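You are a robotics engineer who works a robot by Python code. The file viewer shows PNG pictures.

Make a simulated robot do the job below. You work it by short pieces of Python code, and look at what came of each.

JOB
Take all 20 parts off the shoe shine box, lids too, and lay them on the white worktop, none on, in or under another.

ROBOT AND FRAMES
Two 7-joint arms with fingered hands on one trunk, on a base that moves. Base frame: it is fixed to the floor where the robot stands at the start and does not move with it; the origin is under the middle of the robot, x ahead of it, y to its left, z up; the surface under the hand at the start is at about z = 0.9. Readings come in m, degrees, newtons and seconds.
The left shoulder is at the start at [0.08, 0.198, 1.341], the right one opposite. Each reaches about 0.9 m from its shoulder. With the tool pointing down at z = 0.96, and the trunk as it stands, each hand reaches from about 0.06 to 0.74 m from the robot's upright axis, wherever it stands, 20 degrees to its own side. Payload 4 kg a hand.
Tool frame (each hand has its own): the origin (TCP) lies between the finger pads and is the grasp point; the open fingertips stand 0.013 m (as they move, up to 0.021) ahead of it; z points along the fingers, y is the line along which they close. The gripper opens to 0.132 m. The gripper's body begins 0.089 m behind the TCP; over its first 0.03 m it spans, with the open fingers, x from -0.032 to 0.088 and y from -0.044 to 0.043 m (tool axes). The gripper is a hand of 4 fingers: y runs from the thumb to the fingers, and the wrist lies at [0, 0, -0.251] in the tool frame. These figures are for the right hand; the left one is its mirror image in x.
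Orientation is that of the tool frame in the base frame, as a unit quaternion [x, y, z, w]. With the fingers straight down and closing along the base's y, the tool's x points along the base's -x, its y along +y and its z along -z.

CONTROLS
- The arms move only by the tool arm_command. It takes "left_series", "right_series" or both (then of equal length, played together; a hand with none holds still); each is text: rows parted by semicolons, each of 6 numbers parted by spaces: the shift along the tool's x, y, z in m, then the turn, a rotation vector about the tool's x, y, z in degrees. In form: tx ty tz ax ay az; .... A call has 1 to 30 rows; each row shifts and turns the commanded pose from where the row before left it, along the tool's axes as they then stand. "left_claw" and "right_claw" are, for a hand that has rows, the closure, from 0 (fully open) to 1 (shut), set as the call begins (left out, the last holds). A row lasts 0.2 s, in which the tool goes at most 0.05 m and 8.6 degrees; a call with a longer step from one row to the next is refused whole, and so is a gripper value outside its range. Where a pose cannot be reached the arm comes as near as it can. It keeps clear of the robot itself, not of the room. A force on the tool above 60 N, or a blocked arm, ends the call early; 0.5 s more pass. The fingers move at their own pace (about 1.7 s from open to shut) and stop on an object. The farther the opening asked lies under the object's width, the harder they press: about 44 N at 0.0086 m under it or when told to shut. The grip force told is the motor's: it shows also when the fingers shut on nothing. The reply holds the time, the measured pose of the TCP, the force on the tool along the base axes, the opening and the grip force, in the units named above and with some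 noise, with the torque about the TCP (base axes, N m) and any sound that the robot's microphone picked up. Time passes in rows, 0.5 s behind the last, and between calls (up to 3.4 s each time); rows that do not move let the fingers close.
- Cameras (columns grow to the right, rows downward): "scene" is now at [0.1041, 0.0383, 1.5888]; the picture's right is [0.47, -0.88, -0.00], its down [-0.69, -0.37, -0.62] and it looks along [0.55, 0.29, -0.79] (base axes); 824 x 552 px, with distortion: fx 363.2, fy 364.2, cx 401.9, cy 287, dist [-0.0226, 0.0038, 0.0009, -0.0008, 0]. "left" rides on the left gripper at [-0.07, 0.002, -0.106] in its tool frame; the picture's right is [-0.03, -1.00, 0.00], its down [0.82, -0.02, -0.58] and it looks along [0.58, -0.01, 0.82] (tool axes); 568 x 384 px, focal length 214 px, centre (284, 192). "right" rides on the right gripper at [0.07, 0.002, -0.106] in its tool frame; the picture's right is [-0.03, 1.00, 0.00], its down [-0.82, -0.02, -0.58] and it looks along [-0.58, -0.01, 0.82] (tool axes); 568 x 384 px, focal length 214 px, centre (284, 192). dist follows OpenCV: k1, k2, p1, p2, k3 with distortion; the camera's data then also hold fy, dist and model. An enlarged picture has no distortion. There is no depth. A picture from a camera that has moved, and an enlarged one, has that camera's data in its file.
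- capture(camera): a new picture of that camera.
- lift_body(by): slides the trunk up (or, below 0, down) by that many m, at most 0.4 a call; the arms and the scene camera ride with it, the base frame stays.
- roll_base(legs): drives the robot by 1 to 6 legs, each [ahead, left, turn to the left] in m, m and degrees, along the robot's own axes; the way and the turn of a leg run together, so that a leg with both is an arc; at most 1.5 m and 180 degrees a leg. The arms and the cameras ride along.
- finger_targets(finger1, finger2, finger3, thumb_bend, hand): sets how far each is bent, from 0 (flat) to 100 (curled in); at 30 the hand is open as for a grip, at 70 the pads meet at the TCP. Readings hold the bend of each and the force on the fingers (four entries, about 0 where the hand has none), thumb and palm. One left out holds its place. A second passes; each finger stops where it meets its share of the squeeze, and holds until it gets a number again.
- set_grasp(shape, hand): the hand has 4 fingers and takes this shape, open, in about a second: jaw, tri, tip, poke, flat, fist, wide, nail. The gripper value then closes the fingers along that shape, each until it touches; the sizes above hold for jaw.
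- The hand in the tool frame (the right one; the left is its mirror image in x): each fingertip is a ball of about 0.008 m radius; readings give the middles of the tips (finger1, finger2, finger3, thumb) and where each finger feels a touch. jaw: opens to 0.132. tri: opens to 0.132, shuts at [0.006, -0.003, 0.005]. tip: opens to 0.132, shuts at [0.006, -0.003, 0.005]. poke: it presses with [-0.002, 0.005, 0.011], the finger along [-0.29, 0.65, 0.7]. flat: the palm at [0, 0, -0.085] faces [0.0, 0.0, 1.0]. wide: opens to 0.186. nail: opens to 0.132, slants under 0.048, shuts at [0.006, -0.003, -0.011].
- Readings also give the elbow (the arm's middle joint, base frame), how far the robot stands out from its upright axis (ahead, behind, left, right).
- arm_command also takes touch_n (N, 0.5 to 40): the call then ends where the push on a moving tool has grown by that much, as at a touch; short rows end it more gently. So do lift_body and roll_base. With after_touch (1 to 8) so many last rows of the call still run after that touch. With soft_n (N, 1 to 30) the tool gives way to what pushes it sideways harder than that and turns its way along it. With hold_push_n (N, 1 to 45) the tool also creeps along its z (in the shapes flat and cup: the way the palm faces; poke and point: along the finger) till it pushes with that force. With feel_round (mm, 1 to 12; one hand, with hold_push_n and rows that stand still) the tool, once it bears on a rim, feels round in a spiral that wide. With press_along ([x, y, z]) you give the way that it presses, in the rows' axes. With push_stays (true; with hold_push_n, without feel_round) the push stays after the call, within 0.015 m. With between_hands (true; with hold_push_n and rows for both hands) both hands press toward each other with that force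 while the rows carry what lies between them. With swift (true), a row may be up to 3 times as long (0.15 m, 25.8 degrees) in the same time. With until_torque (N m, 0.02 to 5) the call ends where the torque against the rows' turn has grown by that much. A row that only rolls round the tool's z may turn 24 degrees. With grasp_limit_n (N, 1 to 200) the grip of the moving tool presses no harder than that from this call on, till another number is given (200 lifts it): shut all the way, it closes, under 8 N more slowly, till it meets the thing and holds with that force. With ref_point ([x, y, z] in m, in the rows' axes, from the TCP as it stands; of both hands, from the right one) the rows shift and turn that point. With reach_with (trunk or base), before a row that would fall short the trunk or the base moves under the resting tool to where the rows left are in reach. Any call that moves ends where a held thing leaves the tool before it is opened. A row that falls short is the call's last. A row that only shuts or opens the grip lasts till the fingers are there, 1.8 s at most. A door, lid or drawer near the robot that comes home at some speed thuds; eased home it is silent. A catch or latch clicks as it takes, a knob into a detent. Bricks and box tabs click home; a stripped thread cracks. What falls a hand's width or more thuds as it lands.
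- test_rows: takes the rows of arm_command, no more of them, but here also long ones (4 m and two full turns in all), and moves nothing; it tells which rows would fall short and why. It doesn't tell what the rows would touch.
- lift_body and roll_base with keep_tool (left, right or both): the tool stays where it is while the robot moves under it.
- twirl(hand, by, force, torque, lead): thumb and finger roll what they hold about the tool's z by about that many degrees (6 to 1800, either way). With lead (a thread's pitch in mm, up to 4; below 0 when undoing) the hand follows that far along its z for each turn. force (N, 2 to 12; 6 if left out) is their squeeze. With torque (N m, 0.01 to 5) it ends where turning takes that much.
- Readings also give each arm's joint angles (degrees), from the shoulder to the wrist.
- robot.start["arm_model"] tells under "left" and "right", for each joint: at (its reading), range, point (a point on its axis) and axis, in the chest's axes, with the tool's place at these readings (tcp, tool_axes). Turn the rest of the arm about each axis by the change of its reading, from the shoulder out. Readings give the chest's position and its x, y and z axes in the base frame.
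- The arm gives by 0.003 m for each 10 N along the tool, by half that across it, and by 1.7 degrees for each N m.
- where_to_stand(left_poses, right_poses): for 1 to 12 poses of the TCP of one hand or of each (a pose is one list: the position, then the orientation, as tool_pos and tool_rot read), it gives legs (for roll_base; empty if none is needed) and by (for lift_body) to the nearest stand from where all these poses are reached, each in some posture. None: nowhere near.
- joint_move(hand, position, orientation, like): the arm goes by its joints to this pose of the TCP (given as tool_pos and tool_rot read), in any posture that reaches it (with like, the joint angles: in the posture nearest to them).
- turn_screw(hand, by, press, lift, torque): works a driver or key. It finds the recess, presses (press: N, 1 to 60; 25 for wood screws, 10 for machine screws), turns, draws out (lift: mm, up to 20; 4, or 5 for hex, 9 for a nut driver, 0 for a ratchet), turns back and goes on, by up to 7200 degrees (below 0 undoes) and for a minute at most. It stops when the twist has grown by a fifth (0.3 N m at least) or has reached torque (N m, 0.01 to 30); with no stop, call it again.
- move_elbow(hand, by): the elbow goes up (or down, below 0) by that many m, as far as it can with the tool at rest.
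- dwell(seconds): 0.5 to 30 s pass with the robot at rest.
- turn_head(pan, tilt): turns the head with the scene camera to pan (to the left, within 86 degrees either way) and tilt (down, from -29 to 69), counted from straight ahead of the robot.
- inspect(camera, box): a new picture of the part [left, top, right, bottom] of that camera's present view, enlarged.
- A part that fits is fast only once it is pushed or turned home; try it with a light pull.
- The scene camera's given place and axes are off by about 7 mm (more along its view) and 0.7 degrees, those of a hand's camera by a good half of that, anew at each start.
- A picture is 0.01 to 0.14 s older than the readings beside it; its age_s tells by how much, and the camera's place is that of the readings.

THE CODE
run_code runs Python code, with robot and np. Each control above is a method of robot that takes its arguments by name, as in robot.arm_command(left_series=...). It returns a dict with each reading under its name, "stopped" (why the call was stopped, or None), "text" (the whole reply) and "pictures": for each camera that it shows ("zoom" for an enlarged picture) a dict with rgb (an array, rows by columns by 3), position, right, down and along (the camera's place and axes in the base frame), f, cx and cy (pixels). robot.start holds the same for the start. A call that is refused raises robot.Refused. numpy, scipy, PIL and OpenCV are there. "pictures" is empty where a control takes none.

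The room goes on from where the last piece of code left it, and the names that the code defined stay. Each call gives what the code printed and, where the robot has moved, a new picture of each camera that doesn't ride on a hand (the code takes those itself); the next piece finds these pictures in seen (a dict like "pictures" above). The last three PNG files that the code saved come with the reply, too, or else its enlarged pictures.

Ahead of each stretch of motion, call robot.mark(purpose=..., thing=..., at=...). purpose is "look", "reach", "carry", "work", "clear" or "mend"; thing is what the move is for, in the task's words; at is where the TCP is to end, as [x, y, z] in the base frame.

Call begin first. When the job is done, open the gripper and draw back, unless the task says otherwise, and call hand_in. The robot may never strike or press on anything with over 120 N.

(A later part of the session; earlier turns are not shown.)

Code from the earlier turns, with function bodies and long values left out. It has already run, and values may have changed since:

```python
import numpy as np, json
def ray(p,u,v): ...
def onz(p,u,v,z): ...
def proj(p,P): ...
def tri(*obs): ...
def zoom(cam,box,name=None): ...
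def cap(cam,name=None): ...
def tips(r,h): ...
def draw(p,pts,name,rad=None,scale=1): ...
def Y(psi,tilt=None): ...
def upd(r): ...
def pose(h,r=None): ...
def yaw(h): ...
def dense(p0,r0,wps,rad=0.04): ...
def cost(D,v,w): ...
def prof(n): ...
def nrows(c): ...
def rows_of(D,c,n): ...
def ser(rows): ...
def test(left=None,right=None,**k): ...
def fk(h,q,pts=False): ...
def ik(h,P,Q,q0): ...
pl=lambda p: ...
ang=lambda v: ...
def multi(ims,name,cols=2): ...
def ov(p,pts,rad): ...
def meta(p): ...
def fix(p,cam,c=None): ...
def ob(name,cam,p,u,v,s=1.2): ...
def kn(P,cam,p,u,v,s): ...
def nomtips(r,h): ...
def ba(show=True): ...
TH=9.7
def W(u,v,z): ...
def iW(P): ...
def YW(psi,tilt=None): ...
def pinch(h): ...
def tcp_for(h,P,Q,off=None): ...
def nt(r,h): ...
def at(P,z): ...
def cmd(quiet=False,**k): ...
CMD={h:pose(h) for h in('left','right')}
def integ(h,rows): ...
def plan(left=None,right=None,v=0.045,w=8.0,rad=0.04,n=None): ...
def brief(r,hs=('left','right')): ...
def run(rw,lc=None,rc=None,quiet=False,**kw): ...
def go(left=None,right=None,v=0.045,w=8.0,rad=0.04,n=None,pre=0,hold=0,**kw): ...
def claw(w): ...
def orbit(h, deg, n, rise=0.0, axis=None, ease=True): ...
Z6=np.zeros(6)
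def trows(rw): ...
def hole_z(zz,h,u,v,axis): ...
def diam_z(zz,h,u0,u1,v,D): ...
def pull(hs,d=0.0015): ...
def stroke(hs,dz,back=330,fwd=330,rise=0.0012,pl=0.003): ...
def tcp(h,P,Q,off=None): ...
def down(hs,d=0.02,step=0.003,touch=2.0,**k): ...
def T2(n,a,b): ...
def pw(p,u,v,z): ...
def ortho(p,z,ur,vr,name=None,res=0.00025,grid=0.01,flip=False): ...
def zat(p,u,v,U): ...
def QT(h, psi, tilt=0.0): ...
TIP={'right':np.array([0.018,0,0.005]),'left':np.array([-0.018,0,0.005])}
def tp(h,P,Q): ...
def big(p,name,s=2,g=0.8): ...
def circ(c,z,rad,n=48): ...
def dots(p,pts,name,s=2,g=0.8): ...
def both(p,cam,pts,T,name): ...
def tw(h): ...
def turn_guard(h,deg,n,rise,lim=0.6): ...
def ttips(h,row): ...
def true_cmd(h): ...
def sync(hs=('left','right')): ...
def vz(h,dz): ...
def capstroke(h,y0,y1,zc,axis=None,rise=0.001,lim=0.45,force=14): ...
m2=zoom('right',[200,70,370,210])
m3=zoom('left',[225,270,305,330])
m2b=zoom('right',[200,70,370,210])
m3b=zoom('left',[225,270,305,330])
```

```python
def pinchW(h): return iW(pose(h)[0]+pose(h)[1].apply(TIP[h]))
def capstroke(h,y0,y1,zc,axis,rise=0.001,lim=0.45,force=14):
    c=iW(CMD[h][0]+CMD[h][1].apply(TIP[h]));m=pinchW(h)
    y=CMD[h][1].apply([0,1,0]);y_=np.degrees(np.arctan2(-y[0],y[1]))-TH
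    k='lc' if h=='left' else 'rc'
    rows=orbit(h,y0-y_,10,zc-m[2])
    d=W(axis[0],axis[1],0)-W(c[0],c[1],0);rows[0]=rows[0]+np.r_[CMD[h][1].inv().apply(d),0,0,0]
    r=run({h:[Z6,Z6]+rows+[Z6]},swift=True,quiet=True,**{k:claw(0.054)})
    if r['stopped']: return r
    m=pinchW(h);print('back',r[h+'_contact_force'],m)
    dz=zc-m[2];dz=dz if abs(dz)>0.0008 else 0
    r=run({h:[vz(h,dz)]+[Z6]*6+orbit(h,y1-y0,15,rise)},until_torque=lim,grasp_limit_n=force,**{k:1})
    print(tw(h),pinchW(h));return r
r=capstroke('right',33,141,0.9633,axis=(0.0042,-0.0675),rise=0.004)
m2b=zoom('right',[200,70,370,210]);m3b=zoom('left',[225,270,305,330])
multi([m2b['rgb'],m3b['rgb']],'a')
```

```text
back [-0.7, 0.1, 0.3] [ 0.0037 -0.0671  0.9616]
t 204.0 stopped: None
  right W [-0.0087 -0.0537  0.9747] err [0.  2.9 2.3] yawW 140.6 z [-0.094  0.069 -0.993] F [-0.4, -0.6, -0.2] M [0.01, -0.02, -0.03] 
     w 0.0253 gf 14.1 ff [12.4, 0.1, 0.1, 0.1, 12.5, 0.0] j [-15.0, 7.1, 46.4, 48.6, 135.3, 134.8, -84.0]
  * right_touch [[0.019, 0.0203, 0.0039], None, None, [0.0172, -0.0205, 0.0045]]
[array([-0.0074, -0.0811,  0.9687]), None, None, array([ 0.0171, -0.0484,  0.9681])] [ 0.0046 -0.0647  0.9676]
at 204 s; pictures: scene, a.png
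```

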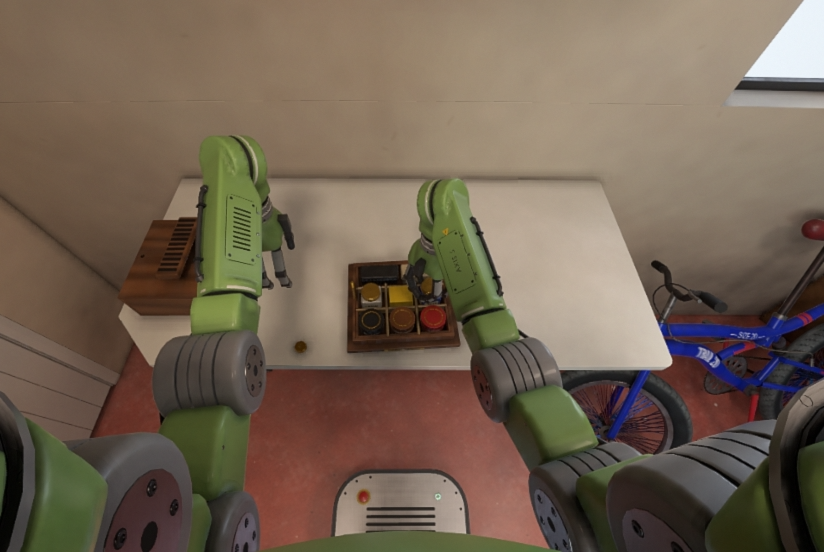

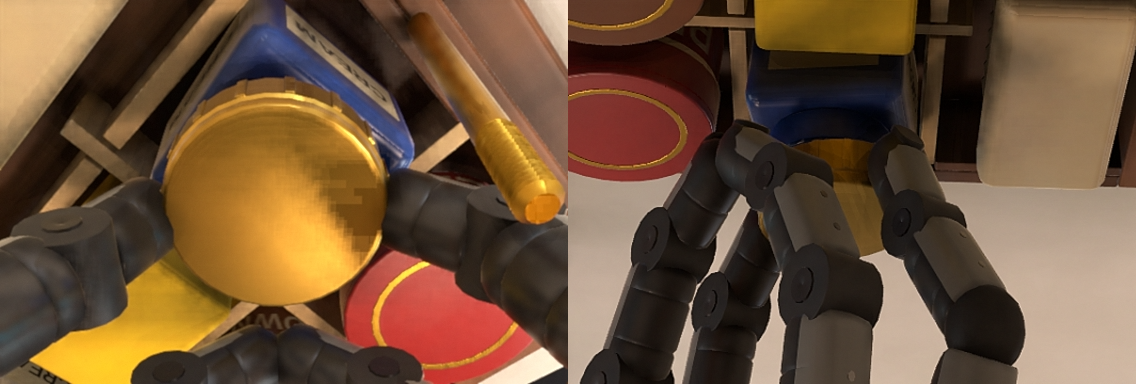

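```python
robot.mark(purpose='carry',thing='cap of the blue jar',at=list(W(0.08,-0.52,0.92)))
r=run({'right':[vz('right',0.004)]*4+[Z6]})
m2b=zoom('right',[200,50,370,210]);m3b=zoom('left',[225,270,305,330])
multi([m2b['rgb'],m3b['rgb']],'a')
```

```text
t 205.1 stopped: None
  right W [-0.0096 -0.054   0.9899] err [-0.8  2.5  1.5] yawW 140.5 z [-0.093  0.069 -0.993] F [-1.0, -0.5, -0.9] M [0.01, -0.01, 0.05] 
     w 0.0253 gf 13.8 ff [12.4, 0.0, 0.0, 0.2, 12.4, 0.0] j [-15.1, 6.8, 49.4, 48.0, 132.9, 138.2, -86.1]
  * right_touch [[0.0187, 0.0213, 0.0034], None, None, [0.0178, -0.0209, 0.0042]]
at 205 s; pictures: scene, a.png
```

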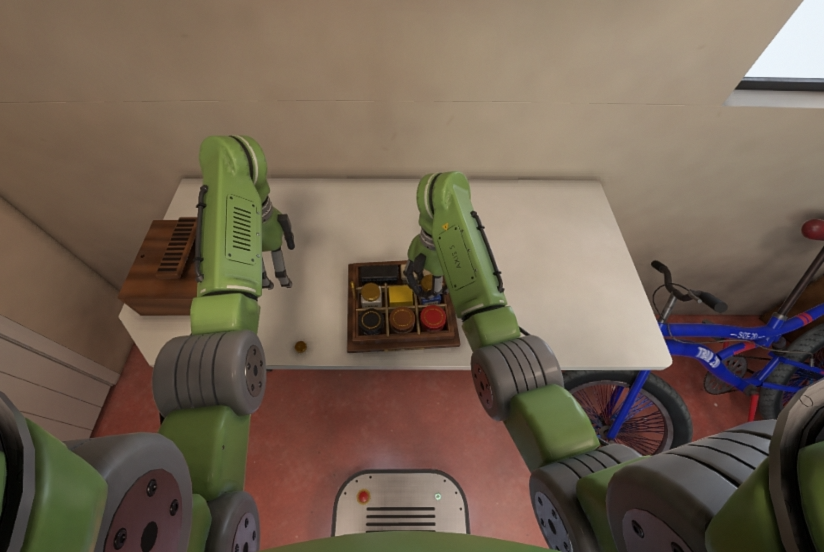

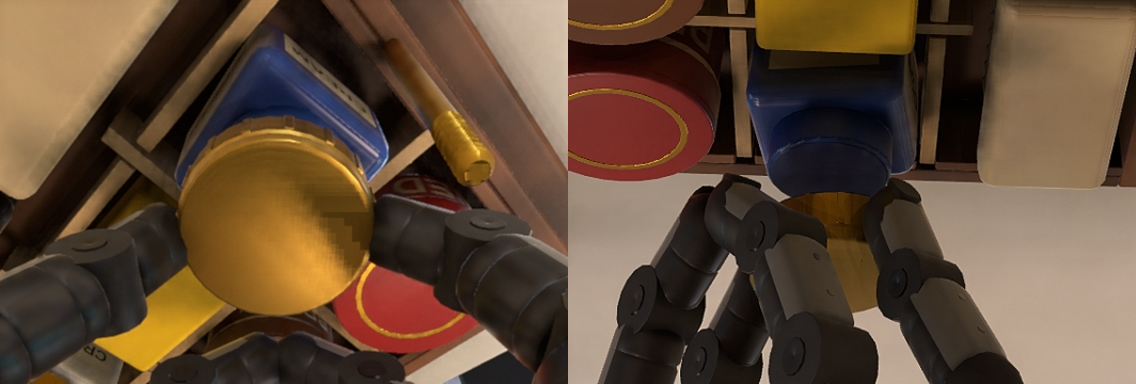

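```python
k0=zoom('scene',[328,252,474,350]);k0f=fix(k0,'scene')
A=ortho(k0f,0.960,(-0.06,0.06),(0.01,0.13),res=0.00022)
mA=zoom('left',[195,195,345,310]);B=ortho(fix(mA,'left'),0.9635,(-0.06,0.06),(0.01,0.13),res=0.00022)
multi([A,B],'a')
ortho(k0f,0.9325,(-0.125,0.125),(-0.135,0.135),'b');
```

```text
at 205 s; pictures: a.png, b.png
```

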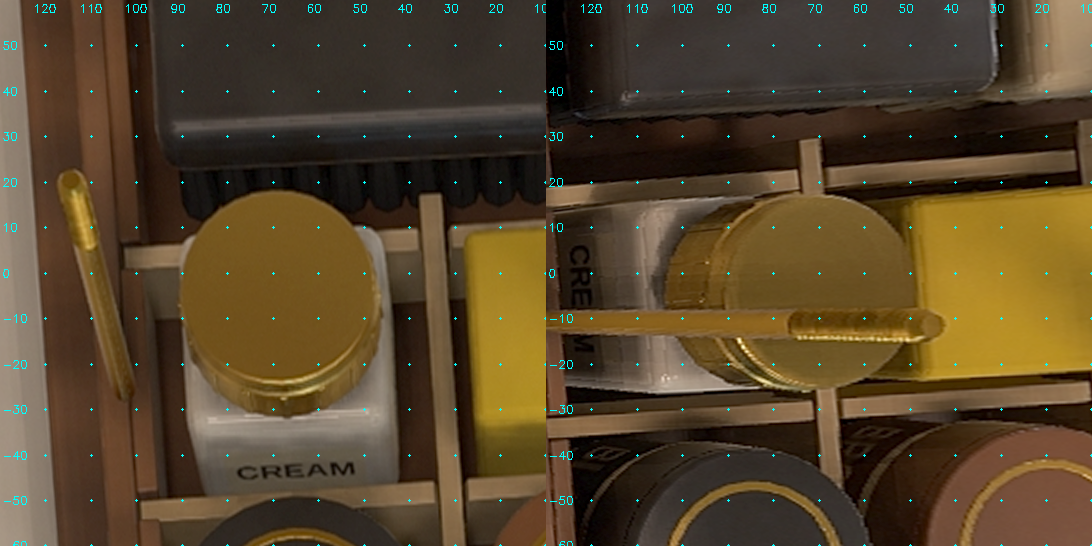

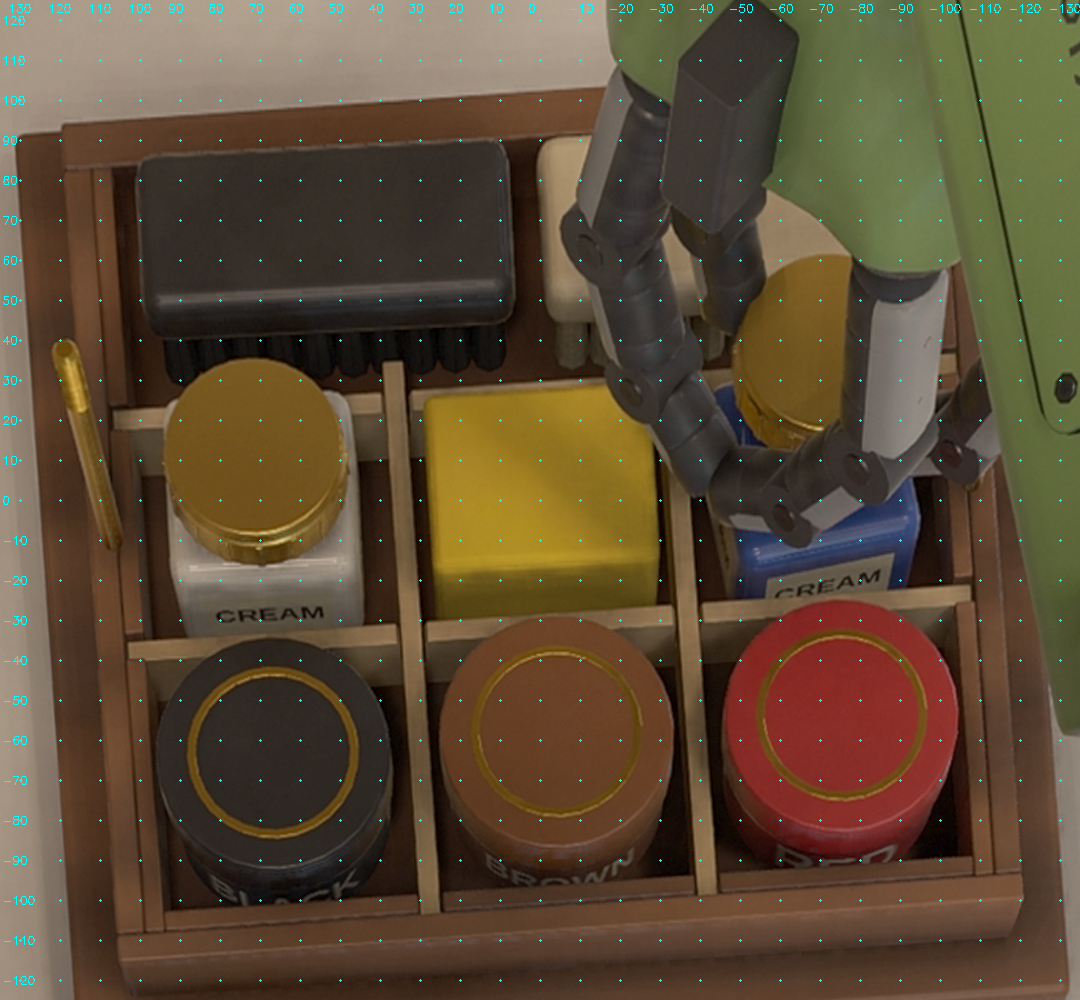

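```python
sync()
JL=np.array([-0.0048,0.0685])
c=iW(CMD['right'][0]+CMD['right'][1].apply(TIP['right']))
PR=[tp('right',W(c[0],c[1]+0.002,1.045),QT('right',135,6))+(0.02,),tp('right',W(-0.03,-0.22,1.045),QT('right',110,4))+(0.08,),tp('right',W(-0.11,-0.53,0.99),QT('right',60,0))+(0.06,),tp('right',W(-0.11,-0.53,0.921),QT('right',55,0))]
Ql=QT('left',74,6)
PL=[tp('left',W(-0.004,0.17,1.055),QT('left',88,3)),tp('left',W(*JL,1.05),Ql)+(0.03,),tp('left',W(*JL,0.962),Ql)]
rw,n=plan(PL,PR,v=0.042);trows(rw);print(n)
r=run(rw,lc=claw(0.057))
print(pinchW('left'),pinchW('right'))
m2=zoom('left',[200,70,370,210]);m3=zoom('right',[200,50,370,210])
both(m2,'left',circ(JL,0.9645,0.021),tips(r,'left'),'a');big(m3,'b')
```

```text
every row is in reach
16
t 209.4 stopped: None
  left W [-0.0108  0.0511  0.9692] err [-1.1 -0.9  0.3] yawW 74.0 z [-0.032 -0.1   -0.994] F [0.5, -0.2, -0.1] M [0.01, 0.02, -0.01] 
     w 0.0567 gf 0.0 ff [0.1, 0.0, 0.0, 0.0, 0.0, 0.0] j [-14.8, -1.7, 65.0, 34.5, 144.5, 121.2, -42.5]
  right W [-0.1019 -0.5167  0.9238] err [-1.9 -1.8 -2.2] yawW 55.0 z [ 0.001  0.003 -1.   ] F [-0.5, 0.5, -0.7] M [0.03, 0.04, 0.01] 
     w 0.0249 gf 14.4 ff [12.0, 0.0, 0.1, 0.1, 12.1, 0.0] j [42.4, 8.7, 32.9, 58.4, 136.9, 124.1, -50.2]
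  * right_touch [[0.0196, 0.021, 0.0037], None, None, [0.0182, -0.0213, 0.0034]]
[-0.006   0.0678  0.9623] [-0.1122 -0.5315  0.9188]
at 209 s; pictures: scene, a.png, b.png
```

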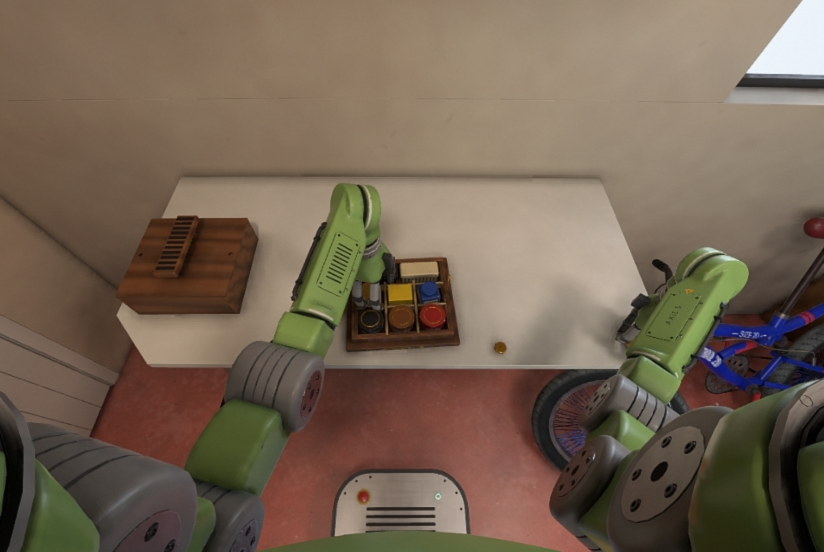

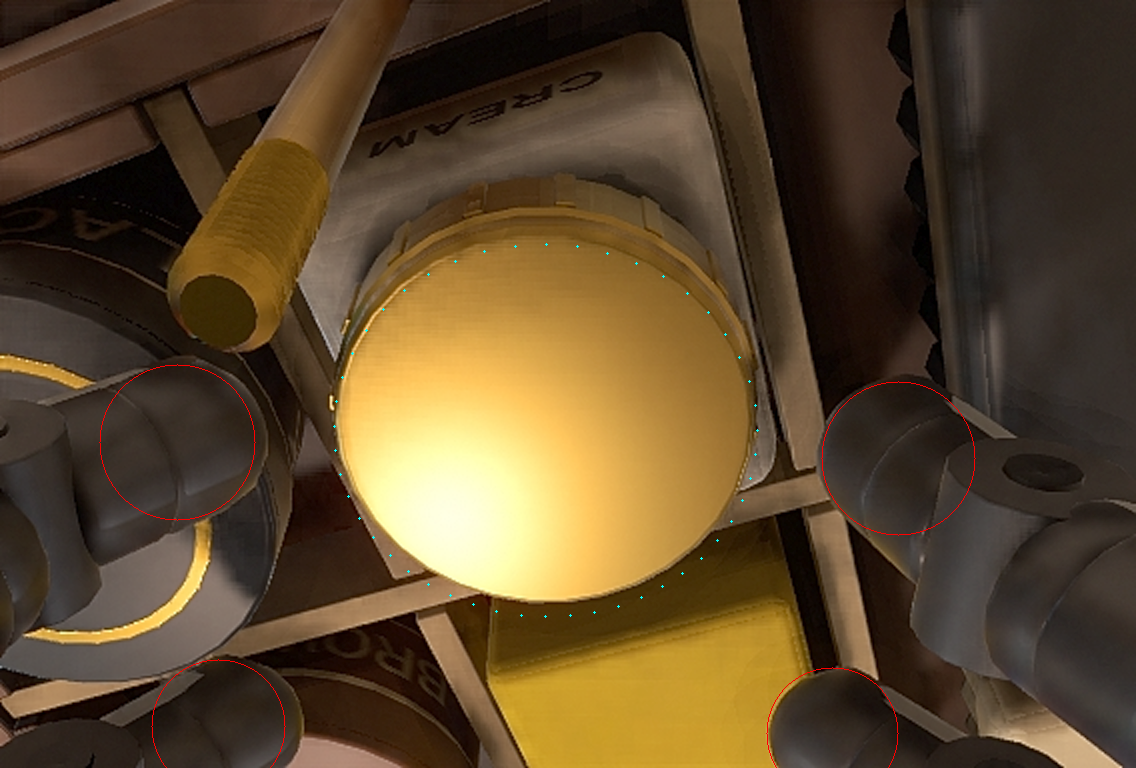

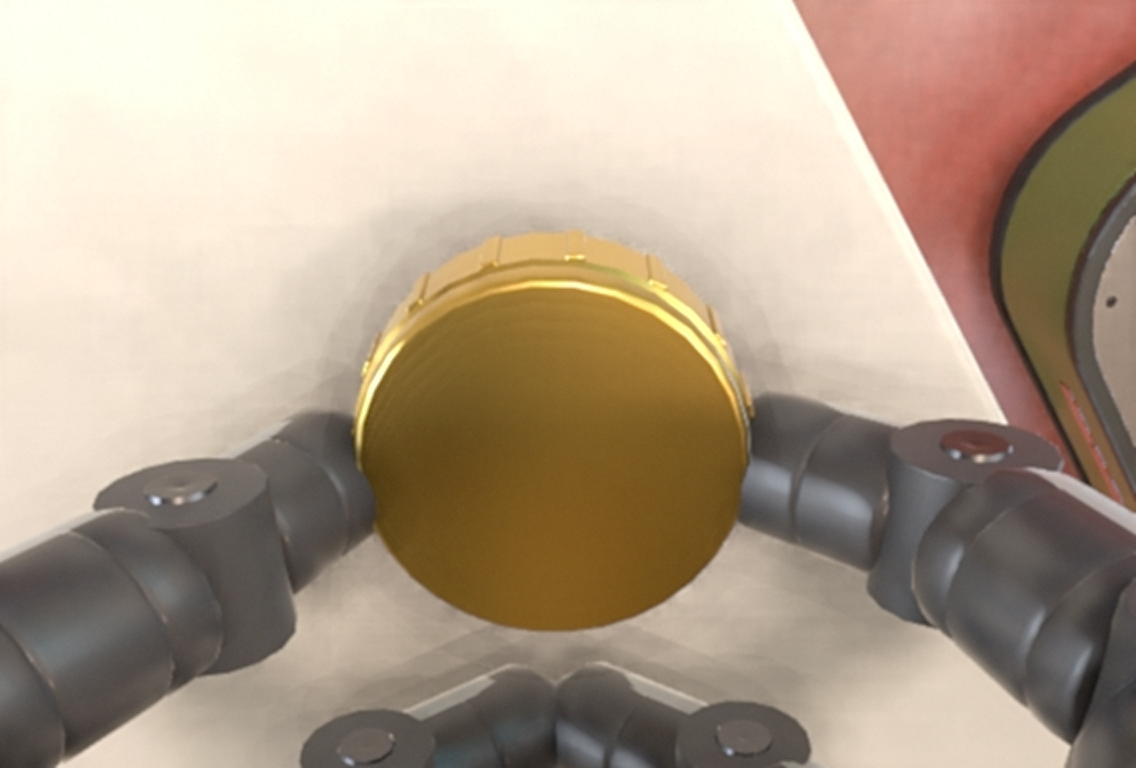

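```python
r=down(['right'],0.016,touch=2.5,quiet=True);print(pinchW('right'),tw('right'))
robot.mark(purpose='reach',thing='cap of the white cream jar',at=list(tp('left',W(*JL,0.9575),Ql)[0]))
c=iW(CMD['right'][0])
PR=[(W(c[0],c[1],0.98),YW(55),0.03),(W(-0.03,-0.33,1.05),YW(85),0.06),(W(0.0,-0.25,1.05),YW(94))]
PL=[tp('left',W(JL[0]+0.0005,JL[1]+0.001,0.9572),Ql)]
rw,n=plan(None,PR,v=0.042);rl,_=plan(PL,None,v=0.003)
r=run({'right':[Z6,Z6]+rw['right'],'left':rl['left']},rc=claw(0.06))
print(pinchW('left'))
m3=zoom('right',[235,255,335,330]);both(m3,'right',circ(JL,0.9625,0.021)+circ(JL,0.949,0.022),tips(r,'left'),'a')
```

```text
t 211.0 stopped: stopped in row 5 (right hand): the force on the tool changed by as much as was asked; the commanded pose now lies on the row's line, as far along as the tool got
  right W [-0.0998 -0.5162  0.9138] err [ 0.1 -0.9  3.8] yawW 55.0 z [ 0.001  0.003 -1.   ] F [-0.3, 0.0, 0.2] M [-0.02, 0.01, 0.02] 
     w 0.0249 gf 14.2 ff [13.5, 0.0, 0.0, 0.0, 12.7, 0.1] j [42.3, 9.3, 31.4, 57.9, 138.1, 122.0, -48.8]
  * right_touch [[0.0196, 0.0214, 0.0036], None, None, [0.018, -0.0213, 0.0042]]
  * stopped in row 5 (right hand) the force on the tool changed by as much as was asked; the commanded pose now lies on the row's line, as far along as the tool got
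[-0.1101 -0.5309  0.9088] [array([-0.1285, -0.52  ,  0.9102]), None, None, array([-0.0926, -0.5432,  0.9095])]
t 214.4 stopped: None
  right W [ 0.0013 -0.2532  1.0497] err [ 1.8 -2.9 -0.3] yawW 93.9 z [ 0.001 -0.004 -1.   ] F [0.6, -0.3, 0.5] M [0.0, 0.01, -0.04] 
     w 0.0601 gf 0.1 ff [0.0, 0.0, 0.0, 0.0, 0.0, 0.0] j [6.8, -1.3, 61.7, 53.5, 117.9, 150.2, -72.4]
  left W [-0.0078  0.0518  0.9656] err [ 1.4 -0.7  1.5] yawW 74.0 z [-0.03  -0.102 -0.994] F [0.1, 0.4, -0.2] M [-0.01, 0.01, -0.04] 
     w 0.0567 gf 0.1 ff [0.1, 0.0, 0.0, 0.0, 0.0, 0.1] j [-14.7, -0.9, 61.9, 36.5, 144.8, 120.7, -42.4]
[-0.003   0.0685  0.9587]
at 214 s; pictures: scene, a.png
```

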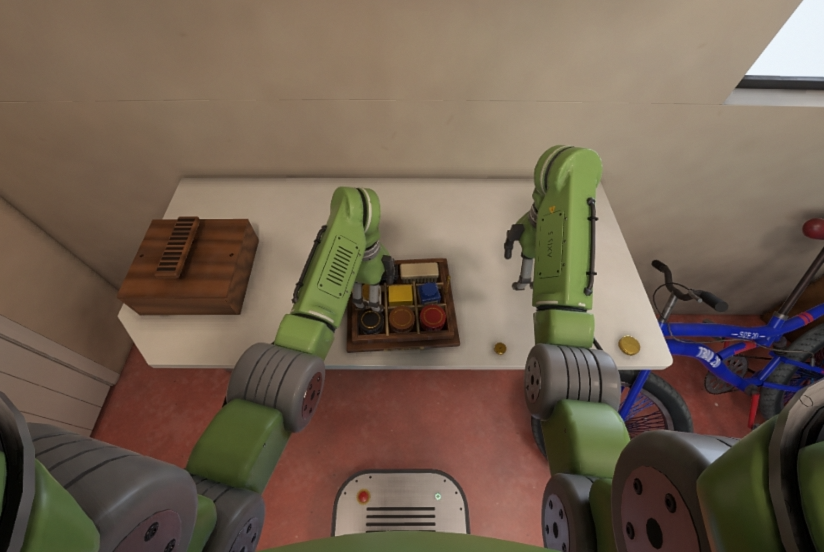

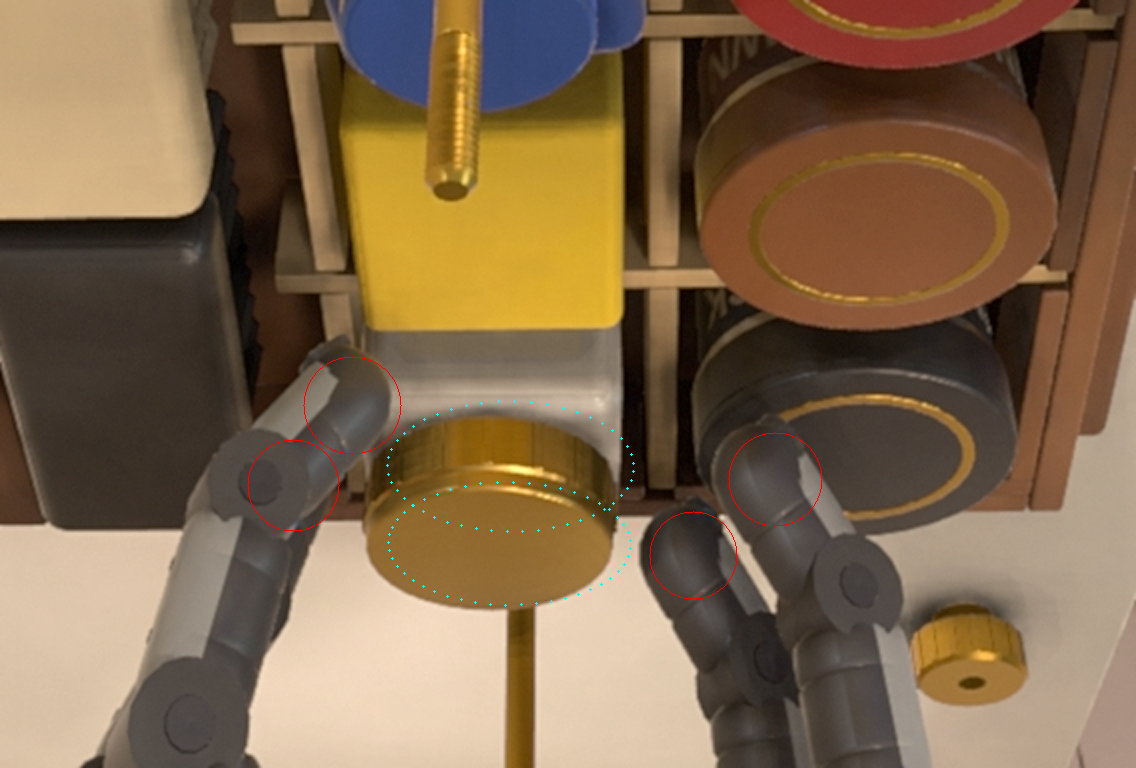

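```python
robot.mark(purpose='work',thing='unscrew the cap of the white jar',at=list(CMD['left'][0]))
r=run({'left':[Z6]*14},lc=1,grasp_limit_n=36,quiet=True)
print(tw('left'),r['left_finger forces'],r['left_contact_force'])
mB=zoom('left',[200,70,370,210])
r=run({'left':[np.array([0,0,0.001,0,0,0])]+orbit('left',51,14,0,ease=False)},until_torque=0.9)
print(tw('left'))
if r['stopped'] and abs(r['left_moment'][2])>0.5: r=run({'left':orbit('left',-8,2,0)})
m2=zoom('left',[200,70,370,210]);multi([mB['rgb'],m2['rgb']],'a')
```

```text
[array([-0.0251,  0.0769,  0.9561]), None, None, array([0.0169, 0.0632, 0.9593])] [14.6, 0.0, 0.0, 0.0, 14.4, 0.0] [-1.2, -0.6, -0.1]
t 221.4 stopped: None
  left W [0.0043 0.0548 0.9631] err [-1.3 -0.6  0. ] yawW 124.8 z [ 0.053 -0.088 -0.995] F [-2.0, -0.5, 1.2] M [-0.11, 0.22, -0.01] 
     w 0.0222 gf 35.5 ff [44.0, 0.0, 0.1, 0.0, 33.6, 0.0] j [-15.0, -0.5, 54.6, 46.5, 143.9, 118.8, 9.7]
  * left_touch [[-0.0179, 0.0226, 0.0066], None, None, [-0.0189, -0.0192, 0.0046]]
[array([-0.0241,  0.056 ,  0.9549]), None, None, array([0.0095, 0.0808, 0.9565])]
at 222 s; pictures: scene, a.png
```

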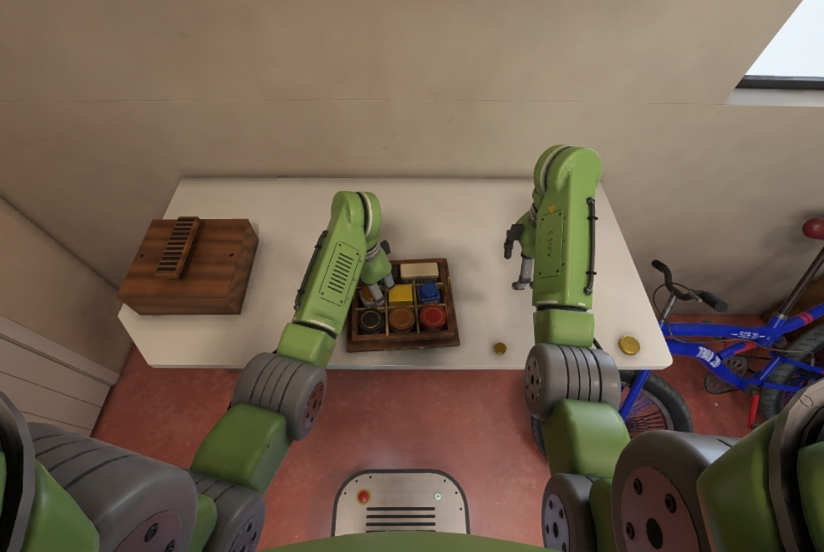

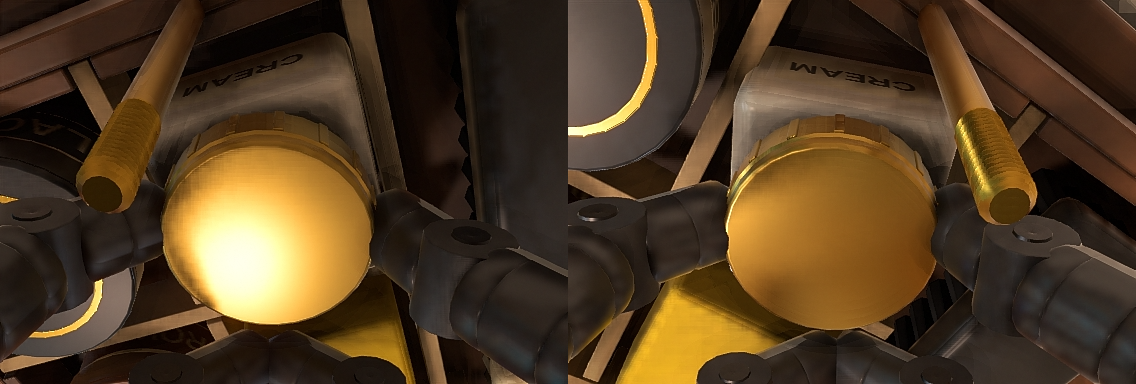

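```python
JL=np.array([-0.0062,0.0688])
r=capstroke('left',46,154,0.9608,axis=JL,rise=0.001)
m2=zoom('left',[200,70,370,210]);m3=zoom('right',[235,255,335,330]);multi([m2['rgb'],m3['rgb']],'a')
```

```text
back [0.0, 0.1, 0.0] [-0.0052  0.0693  0.9608]
t 235.5 stopped: None
  left W [0.0104 0.0623 0.9709] err [0.8 1.3 2.3] yawW 153.7 z [ 0.092 -0.047 -0.995] F [-0.5, -0.2, -1.3] M [0.0, -0.01, -0.04] 
     w 0.0269 gf 14.1 ff [12.7, 0.0, 0.0, 0.0, 12.0, 0.0] j [-15.7, 0.6, 49.5, 54.0, 139.3, 121.7, 37.1]
  * left_touch [[-0.0183, 0.0191, 0.0052], None, None, [-0.0202, -0.0236, 0.0053]]
[array([-0.0139,  0.053 ,  0.9639]), None, None, array([0.0033, 0.0921, 0.9635])] [-0.0052  0.07    0.9641]
at 236 s; pictures: scene, a.png
```

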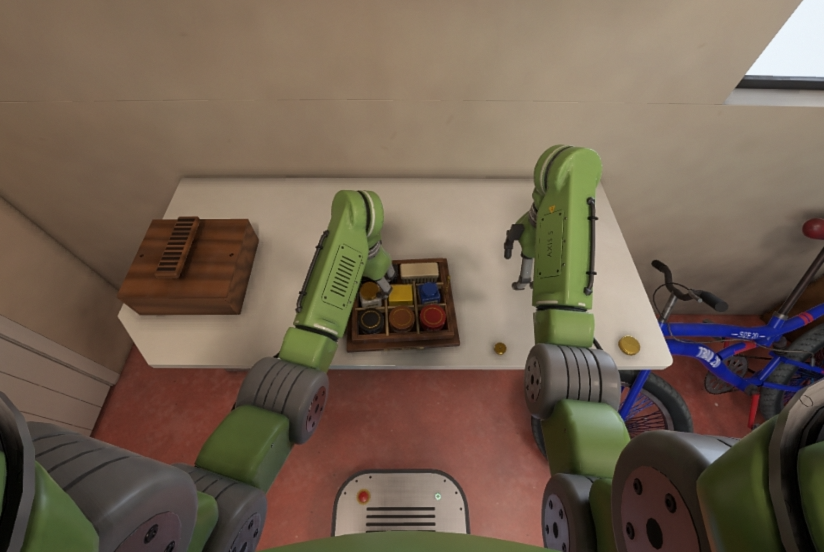

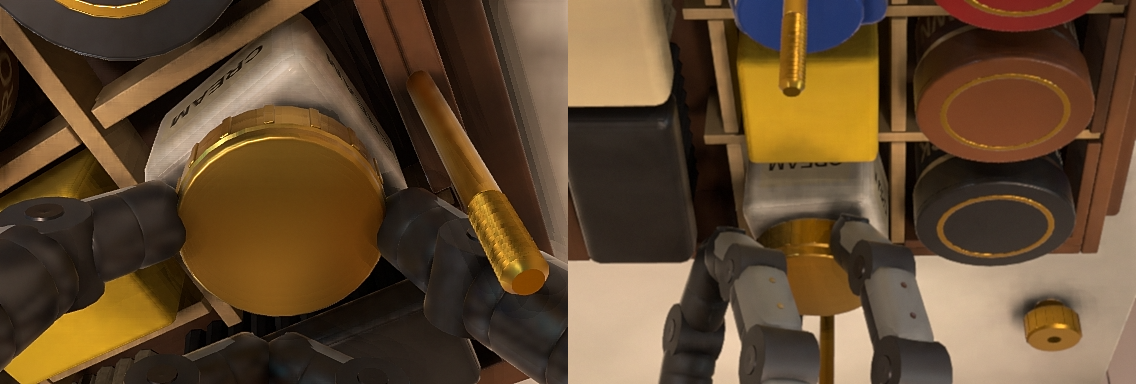

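```python
for zc,rise in((0.9615,0.0),(0.9622,0.0),(0.9628,0.003)):
    r=capstroke('left',46,154,zc,axis=JL+[0.0005,0],rise=rise)
    if r['stopped'] or r['left_finger forces'][0]<8: break
m2=zoom('left',[200,70,370,210]);m3=zoom('right',[235,255,335,330]);multi([m2['rgb'],m3['rgb']],'a')
```

```text
back [-0.4, 0.2, -0.8] [-0.0049  0.0673  0.9609]
t 244.7 stopped: None
  left W [0.0105 0.0592 0.9696] err [ 0.9 -1.9  3.6] yawW 153.7 z [ 0.094 -0.047 -0.994] F [1.3, 0.5, -0.1] M [0.03, -0.01, -0.05] 
     w 0.0211 gf 13.9 ff [13.4, 0.0, 0.1, 0.0, 12.8, 0.0] j [-15.7, 2.0, 45.8, 57.0, 138.7, 122.5, 36.9]
  * left_touch [[-0.0194, 0.0241, 0.0047], None, None, [-0.018, -0.0166, 0.0044]]
[array([-0.0171,  0.0459,  0.9629]), None, None, array([0.0022, 0.0818, 0.9633])] [-0.0051  0.0668  0.9627]
back [0.4, -0.3, -0.5] [-0.0054  0.0676  0.961 ]
t 253.2 stopped: None
  left W [0.0085 0.0621 0.9686] err [-1.5  0.7  1.9] yawW 154.1 z [ 0.086 -0.046 -0.995] F [-1.3, -0.8, 0.9] M [-0.02, 0.05, -0.02] 
     w 0.0247 gf 14.1 ff [13.3, 0.1, 0.1, 0.0, 13.0, 0.0] j [-15.7, 2.9, 43.6, 58.6, 138.3, 123.5, 36.6]
  * left_touch [[-0.0182, 0.0208, 0.0034], None, None, [-0.0176, -0.0218, 0.0044]]
[array([-0.0166,  0.0512,  0.9635]), None, None, array([0.0027, 0.0892, 0.9624])] [-0.0071  0.0697  0.9619]
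back [0.5, 0.1, 0.1] [-0.0064  0.0688  0.9622]
t 262.6 stopped: None
  left W [0.0109 0.0601 0.9707] err [ 1.2 -0.9  0.1] yawW 154.1 z [ 0.091 -0.048 -0.995] F [-1.3, -0.4, -0.5] M [-0.02, 0.0, -0.02] 
     w 0.0248 gf 13.9 ff [13.0, 0.0, 0.0, 0.0, 12.4, 0.1] j [-15.7, 2.2, 45.4, 57.1, 138.8, 122.7, 37.0]
  * left_touch [[-0.0184, 0.0202, 0.0027], None, None, [-0.0172, -0.0216, 0.0041]]
[array([-0.0141,  0.0498,  0.9662]), None, None, array([0.0054, 0.0868, 0.9648])] [-0.0047  0.0677  0.9639]
at 263 s; pictures: scene, a.png
```

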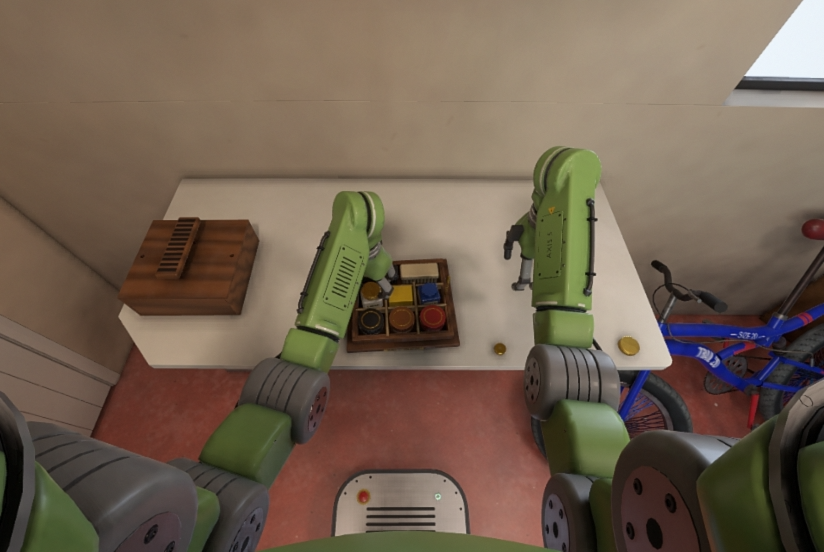

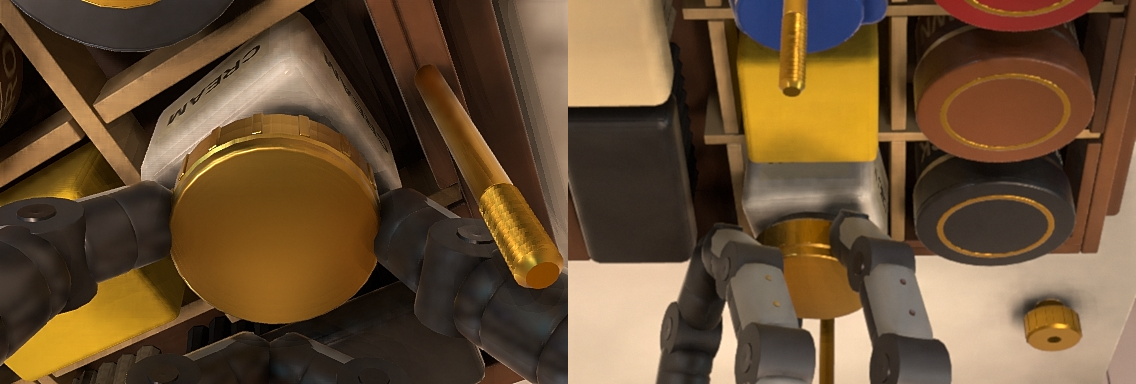

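```python
r=run({'left':[vz('left',0.0035)]*2+[Z6,Z6]})
m2b=zoom('left',[200,70,370,210]);m3b=zoom('right',[235,255,335,330]);multi([m2['rgb'],m3['rgb'],m2b['rgb'],m3b['rgb']],'a')
```

```text
t 263.6 stopped: None
  left W [0.0091 0.0612 0.9781] err [-0.8 -0.1  0.5] yawW 153.9 z [ 0.091 -0.048 -0.995] F [-0.6, -0.1, -0.2] M [-0.01, -0.04, -0.01] 
     w 0.0248 gf 14.2 ff [13.0, 0.0, 0.0, 0.0, 12.7, 0.0] j [-15.5, 1.7, 46.9, 57.3, 137.8, 124.4, 35.7]
  * left_mean force [-0.14, 0.14, -0.57]
  * left_touch [[-0.0187, 0.0199, 0.0036], None, None, [-0.0172, -0.0217, 0.0036]]
  * right_mean force [0.11, 0.34, -0.09]
at 264 s; pictures: scene, a.png
```

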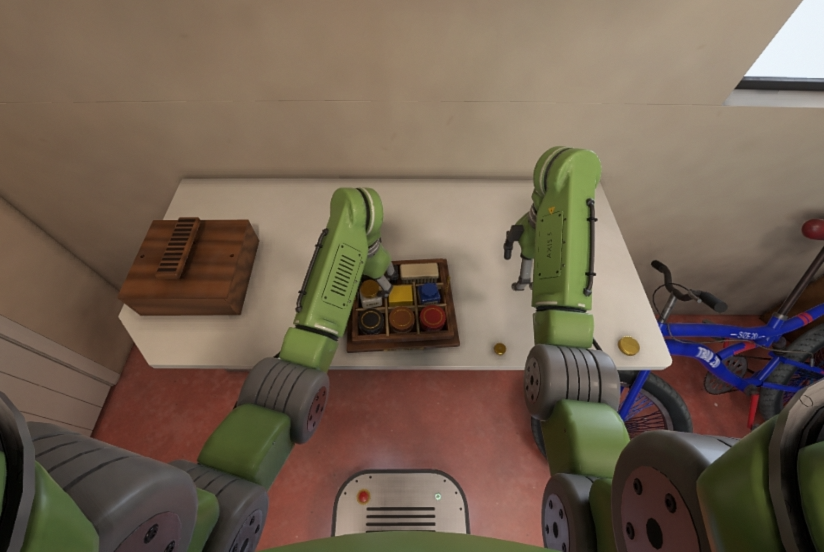

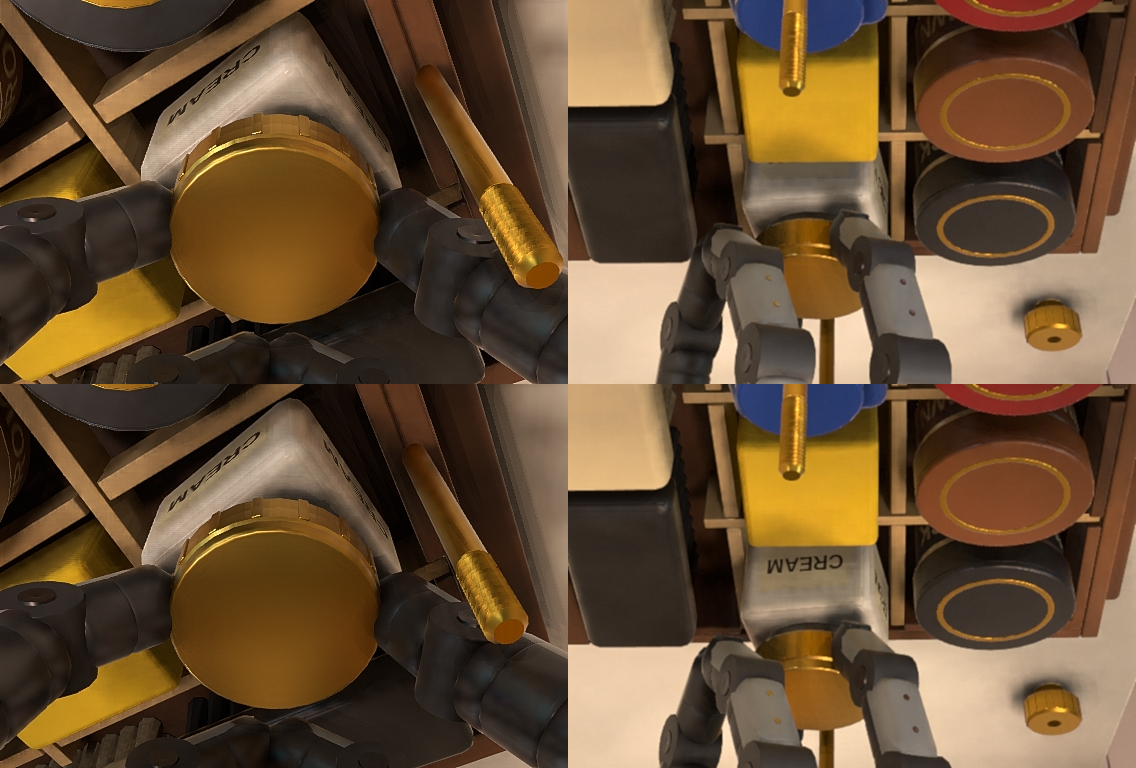

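```python
r=run({'left':[vz('left',-0.004),vz('left',-0.0035)]},quiet=True)
r=capstroke('left',46,154,0.9635,axis=JL+[0.0005,0],rise=0.006)
m2b=zoom('left',[200,70,370,210]);m3b=zoom('right',[235,255,335,330]);multi([m2b['rgb'],m3b['rgb']],'a')
```

```text
back [0.3, 0.1, 0.3] [-0.0046  0.0677  0.9658]
t 273.4 stopped: None
  left W [0.0105 0.0603 0.9756] err [ 0.7 -0.8  1.7] yawW 153.9 z [ 0.087 -0.049 -0.995] F [0.3, -0.4, 0.0] M [0.02, 0.0, -0.02] 
     w 0.0242 gf 14.8 ff [12.0, 0.0, 0.0, 0.1, 12.4, 0.0] j [-15.7, 2.3, 45.4, 58.1, 137.9, 124.4, 35.9]
  * left_touch [[-0.0187, 0.0226, 0.0035], None, None, [-0.0185, -0.0199, 0.0031]]
[array([-0.0159,  0.048 ,  0.9704]), None, None, array([0.0029, 0.0861, 0.9706])] [-0.0052  0.0679  0.9688]
at 273 s; pictures: scene, a.png
```

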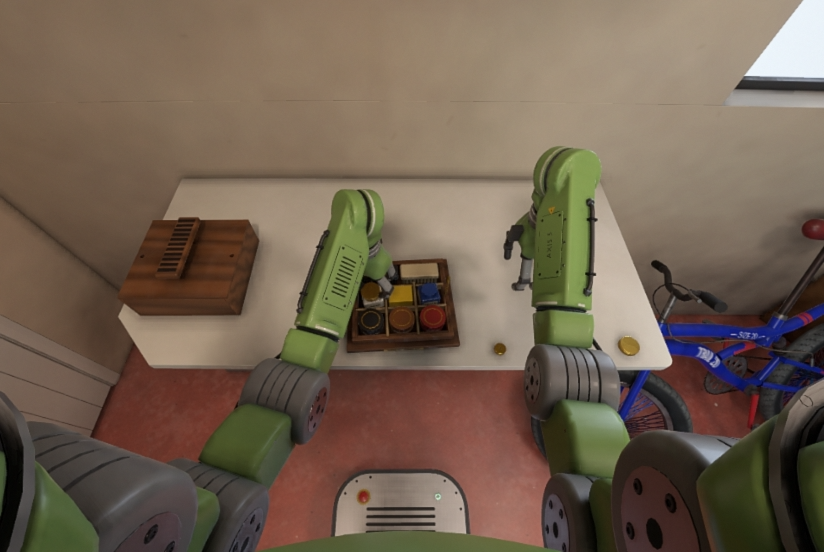

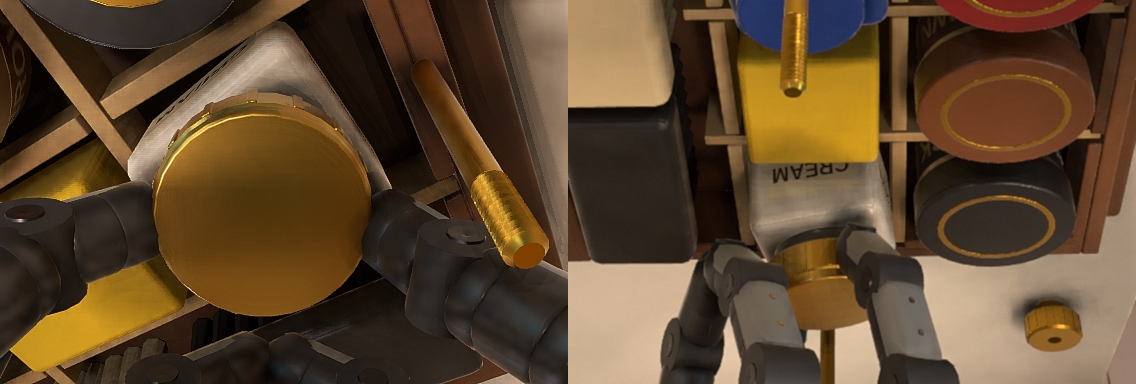

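```python
big(m2b,'a');mm=zoom('right',[255,285,315,330]);big(mm,'b');k5=zoom('scene',[340,265,415,315],'c')
```

```text
at 273 s; pictures: a.png, b.png, c.png
```

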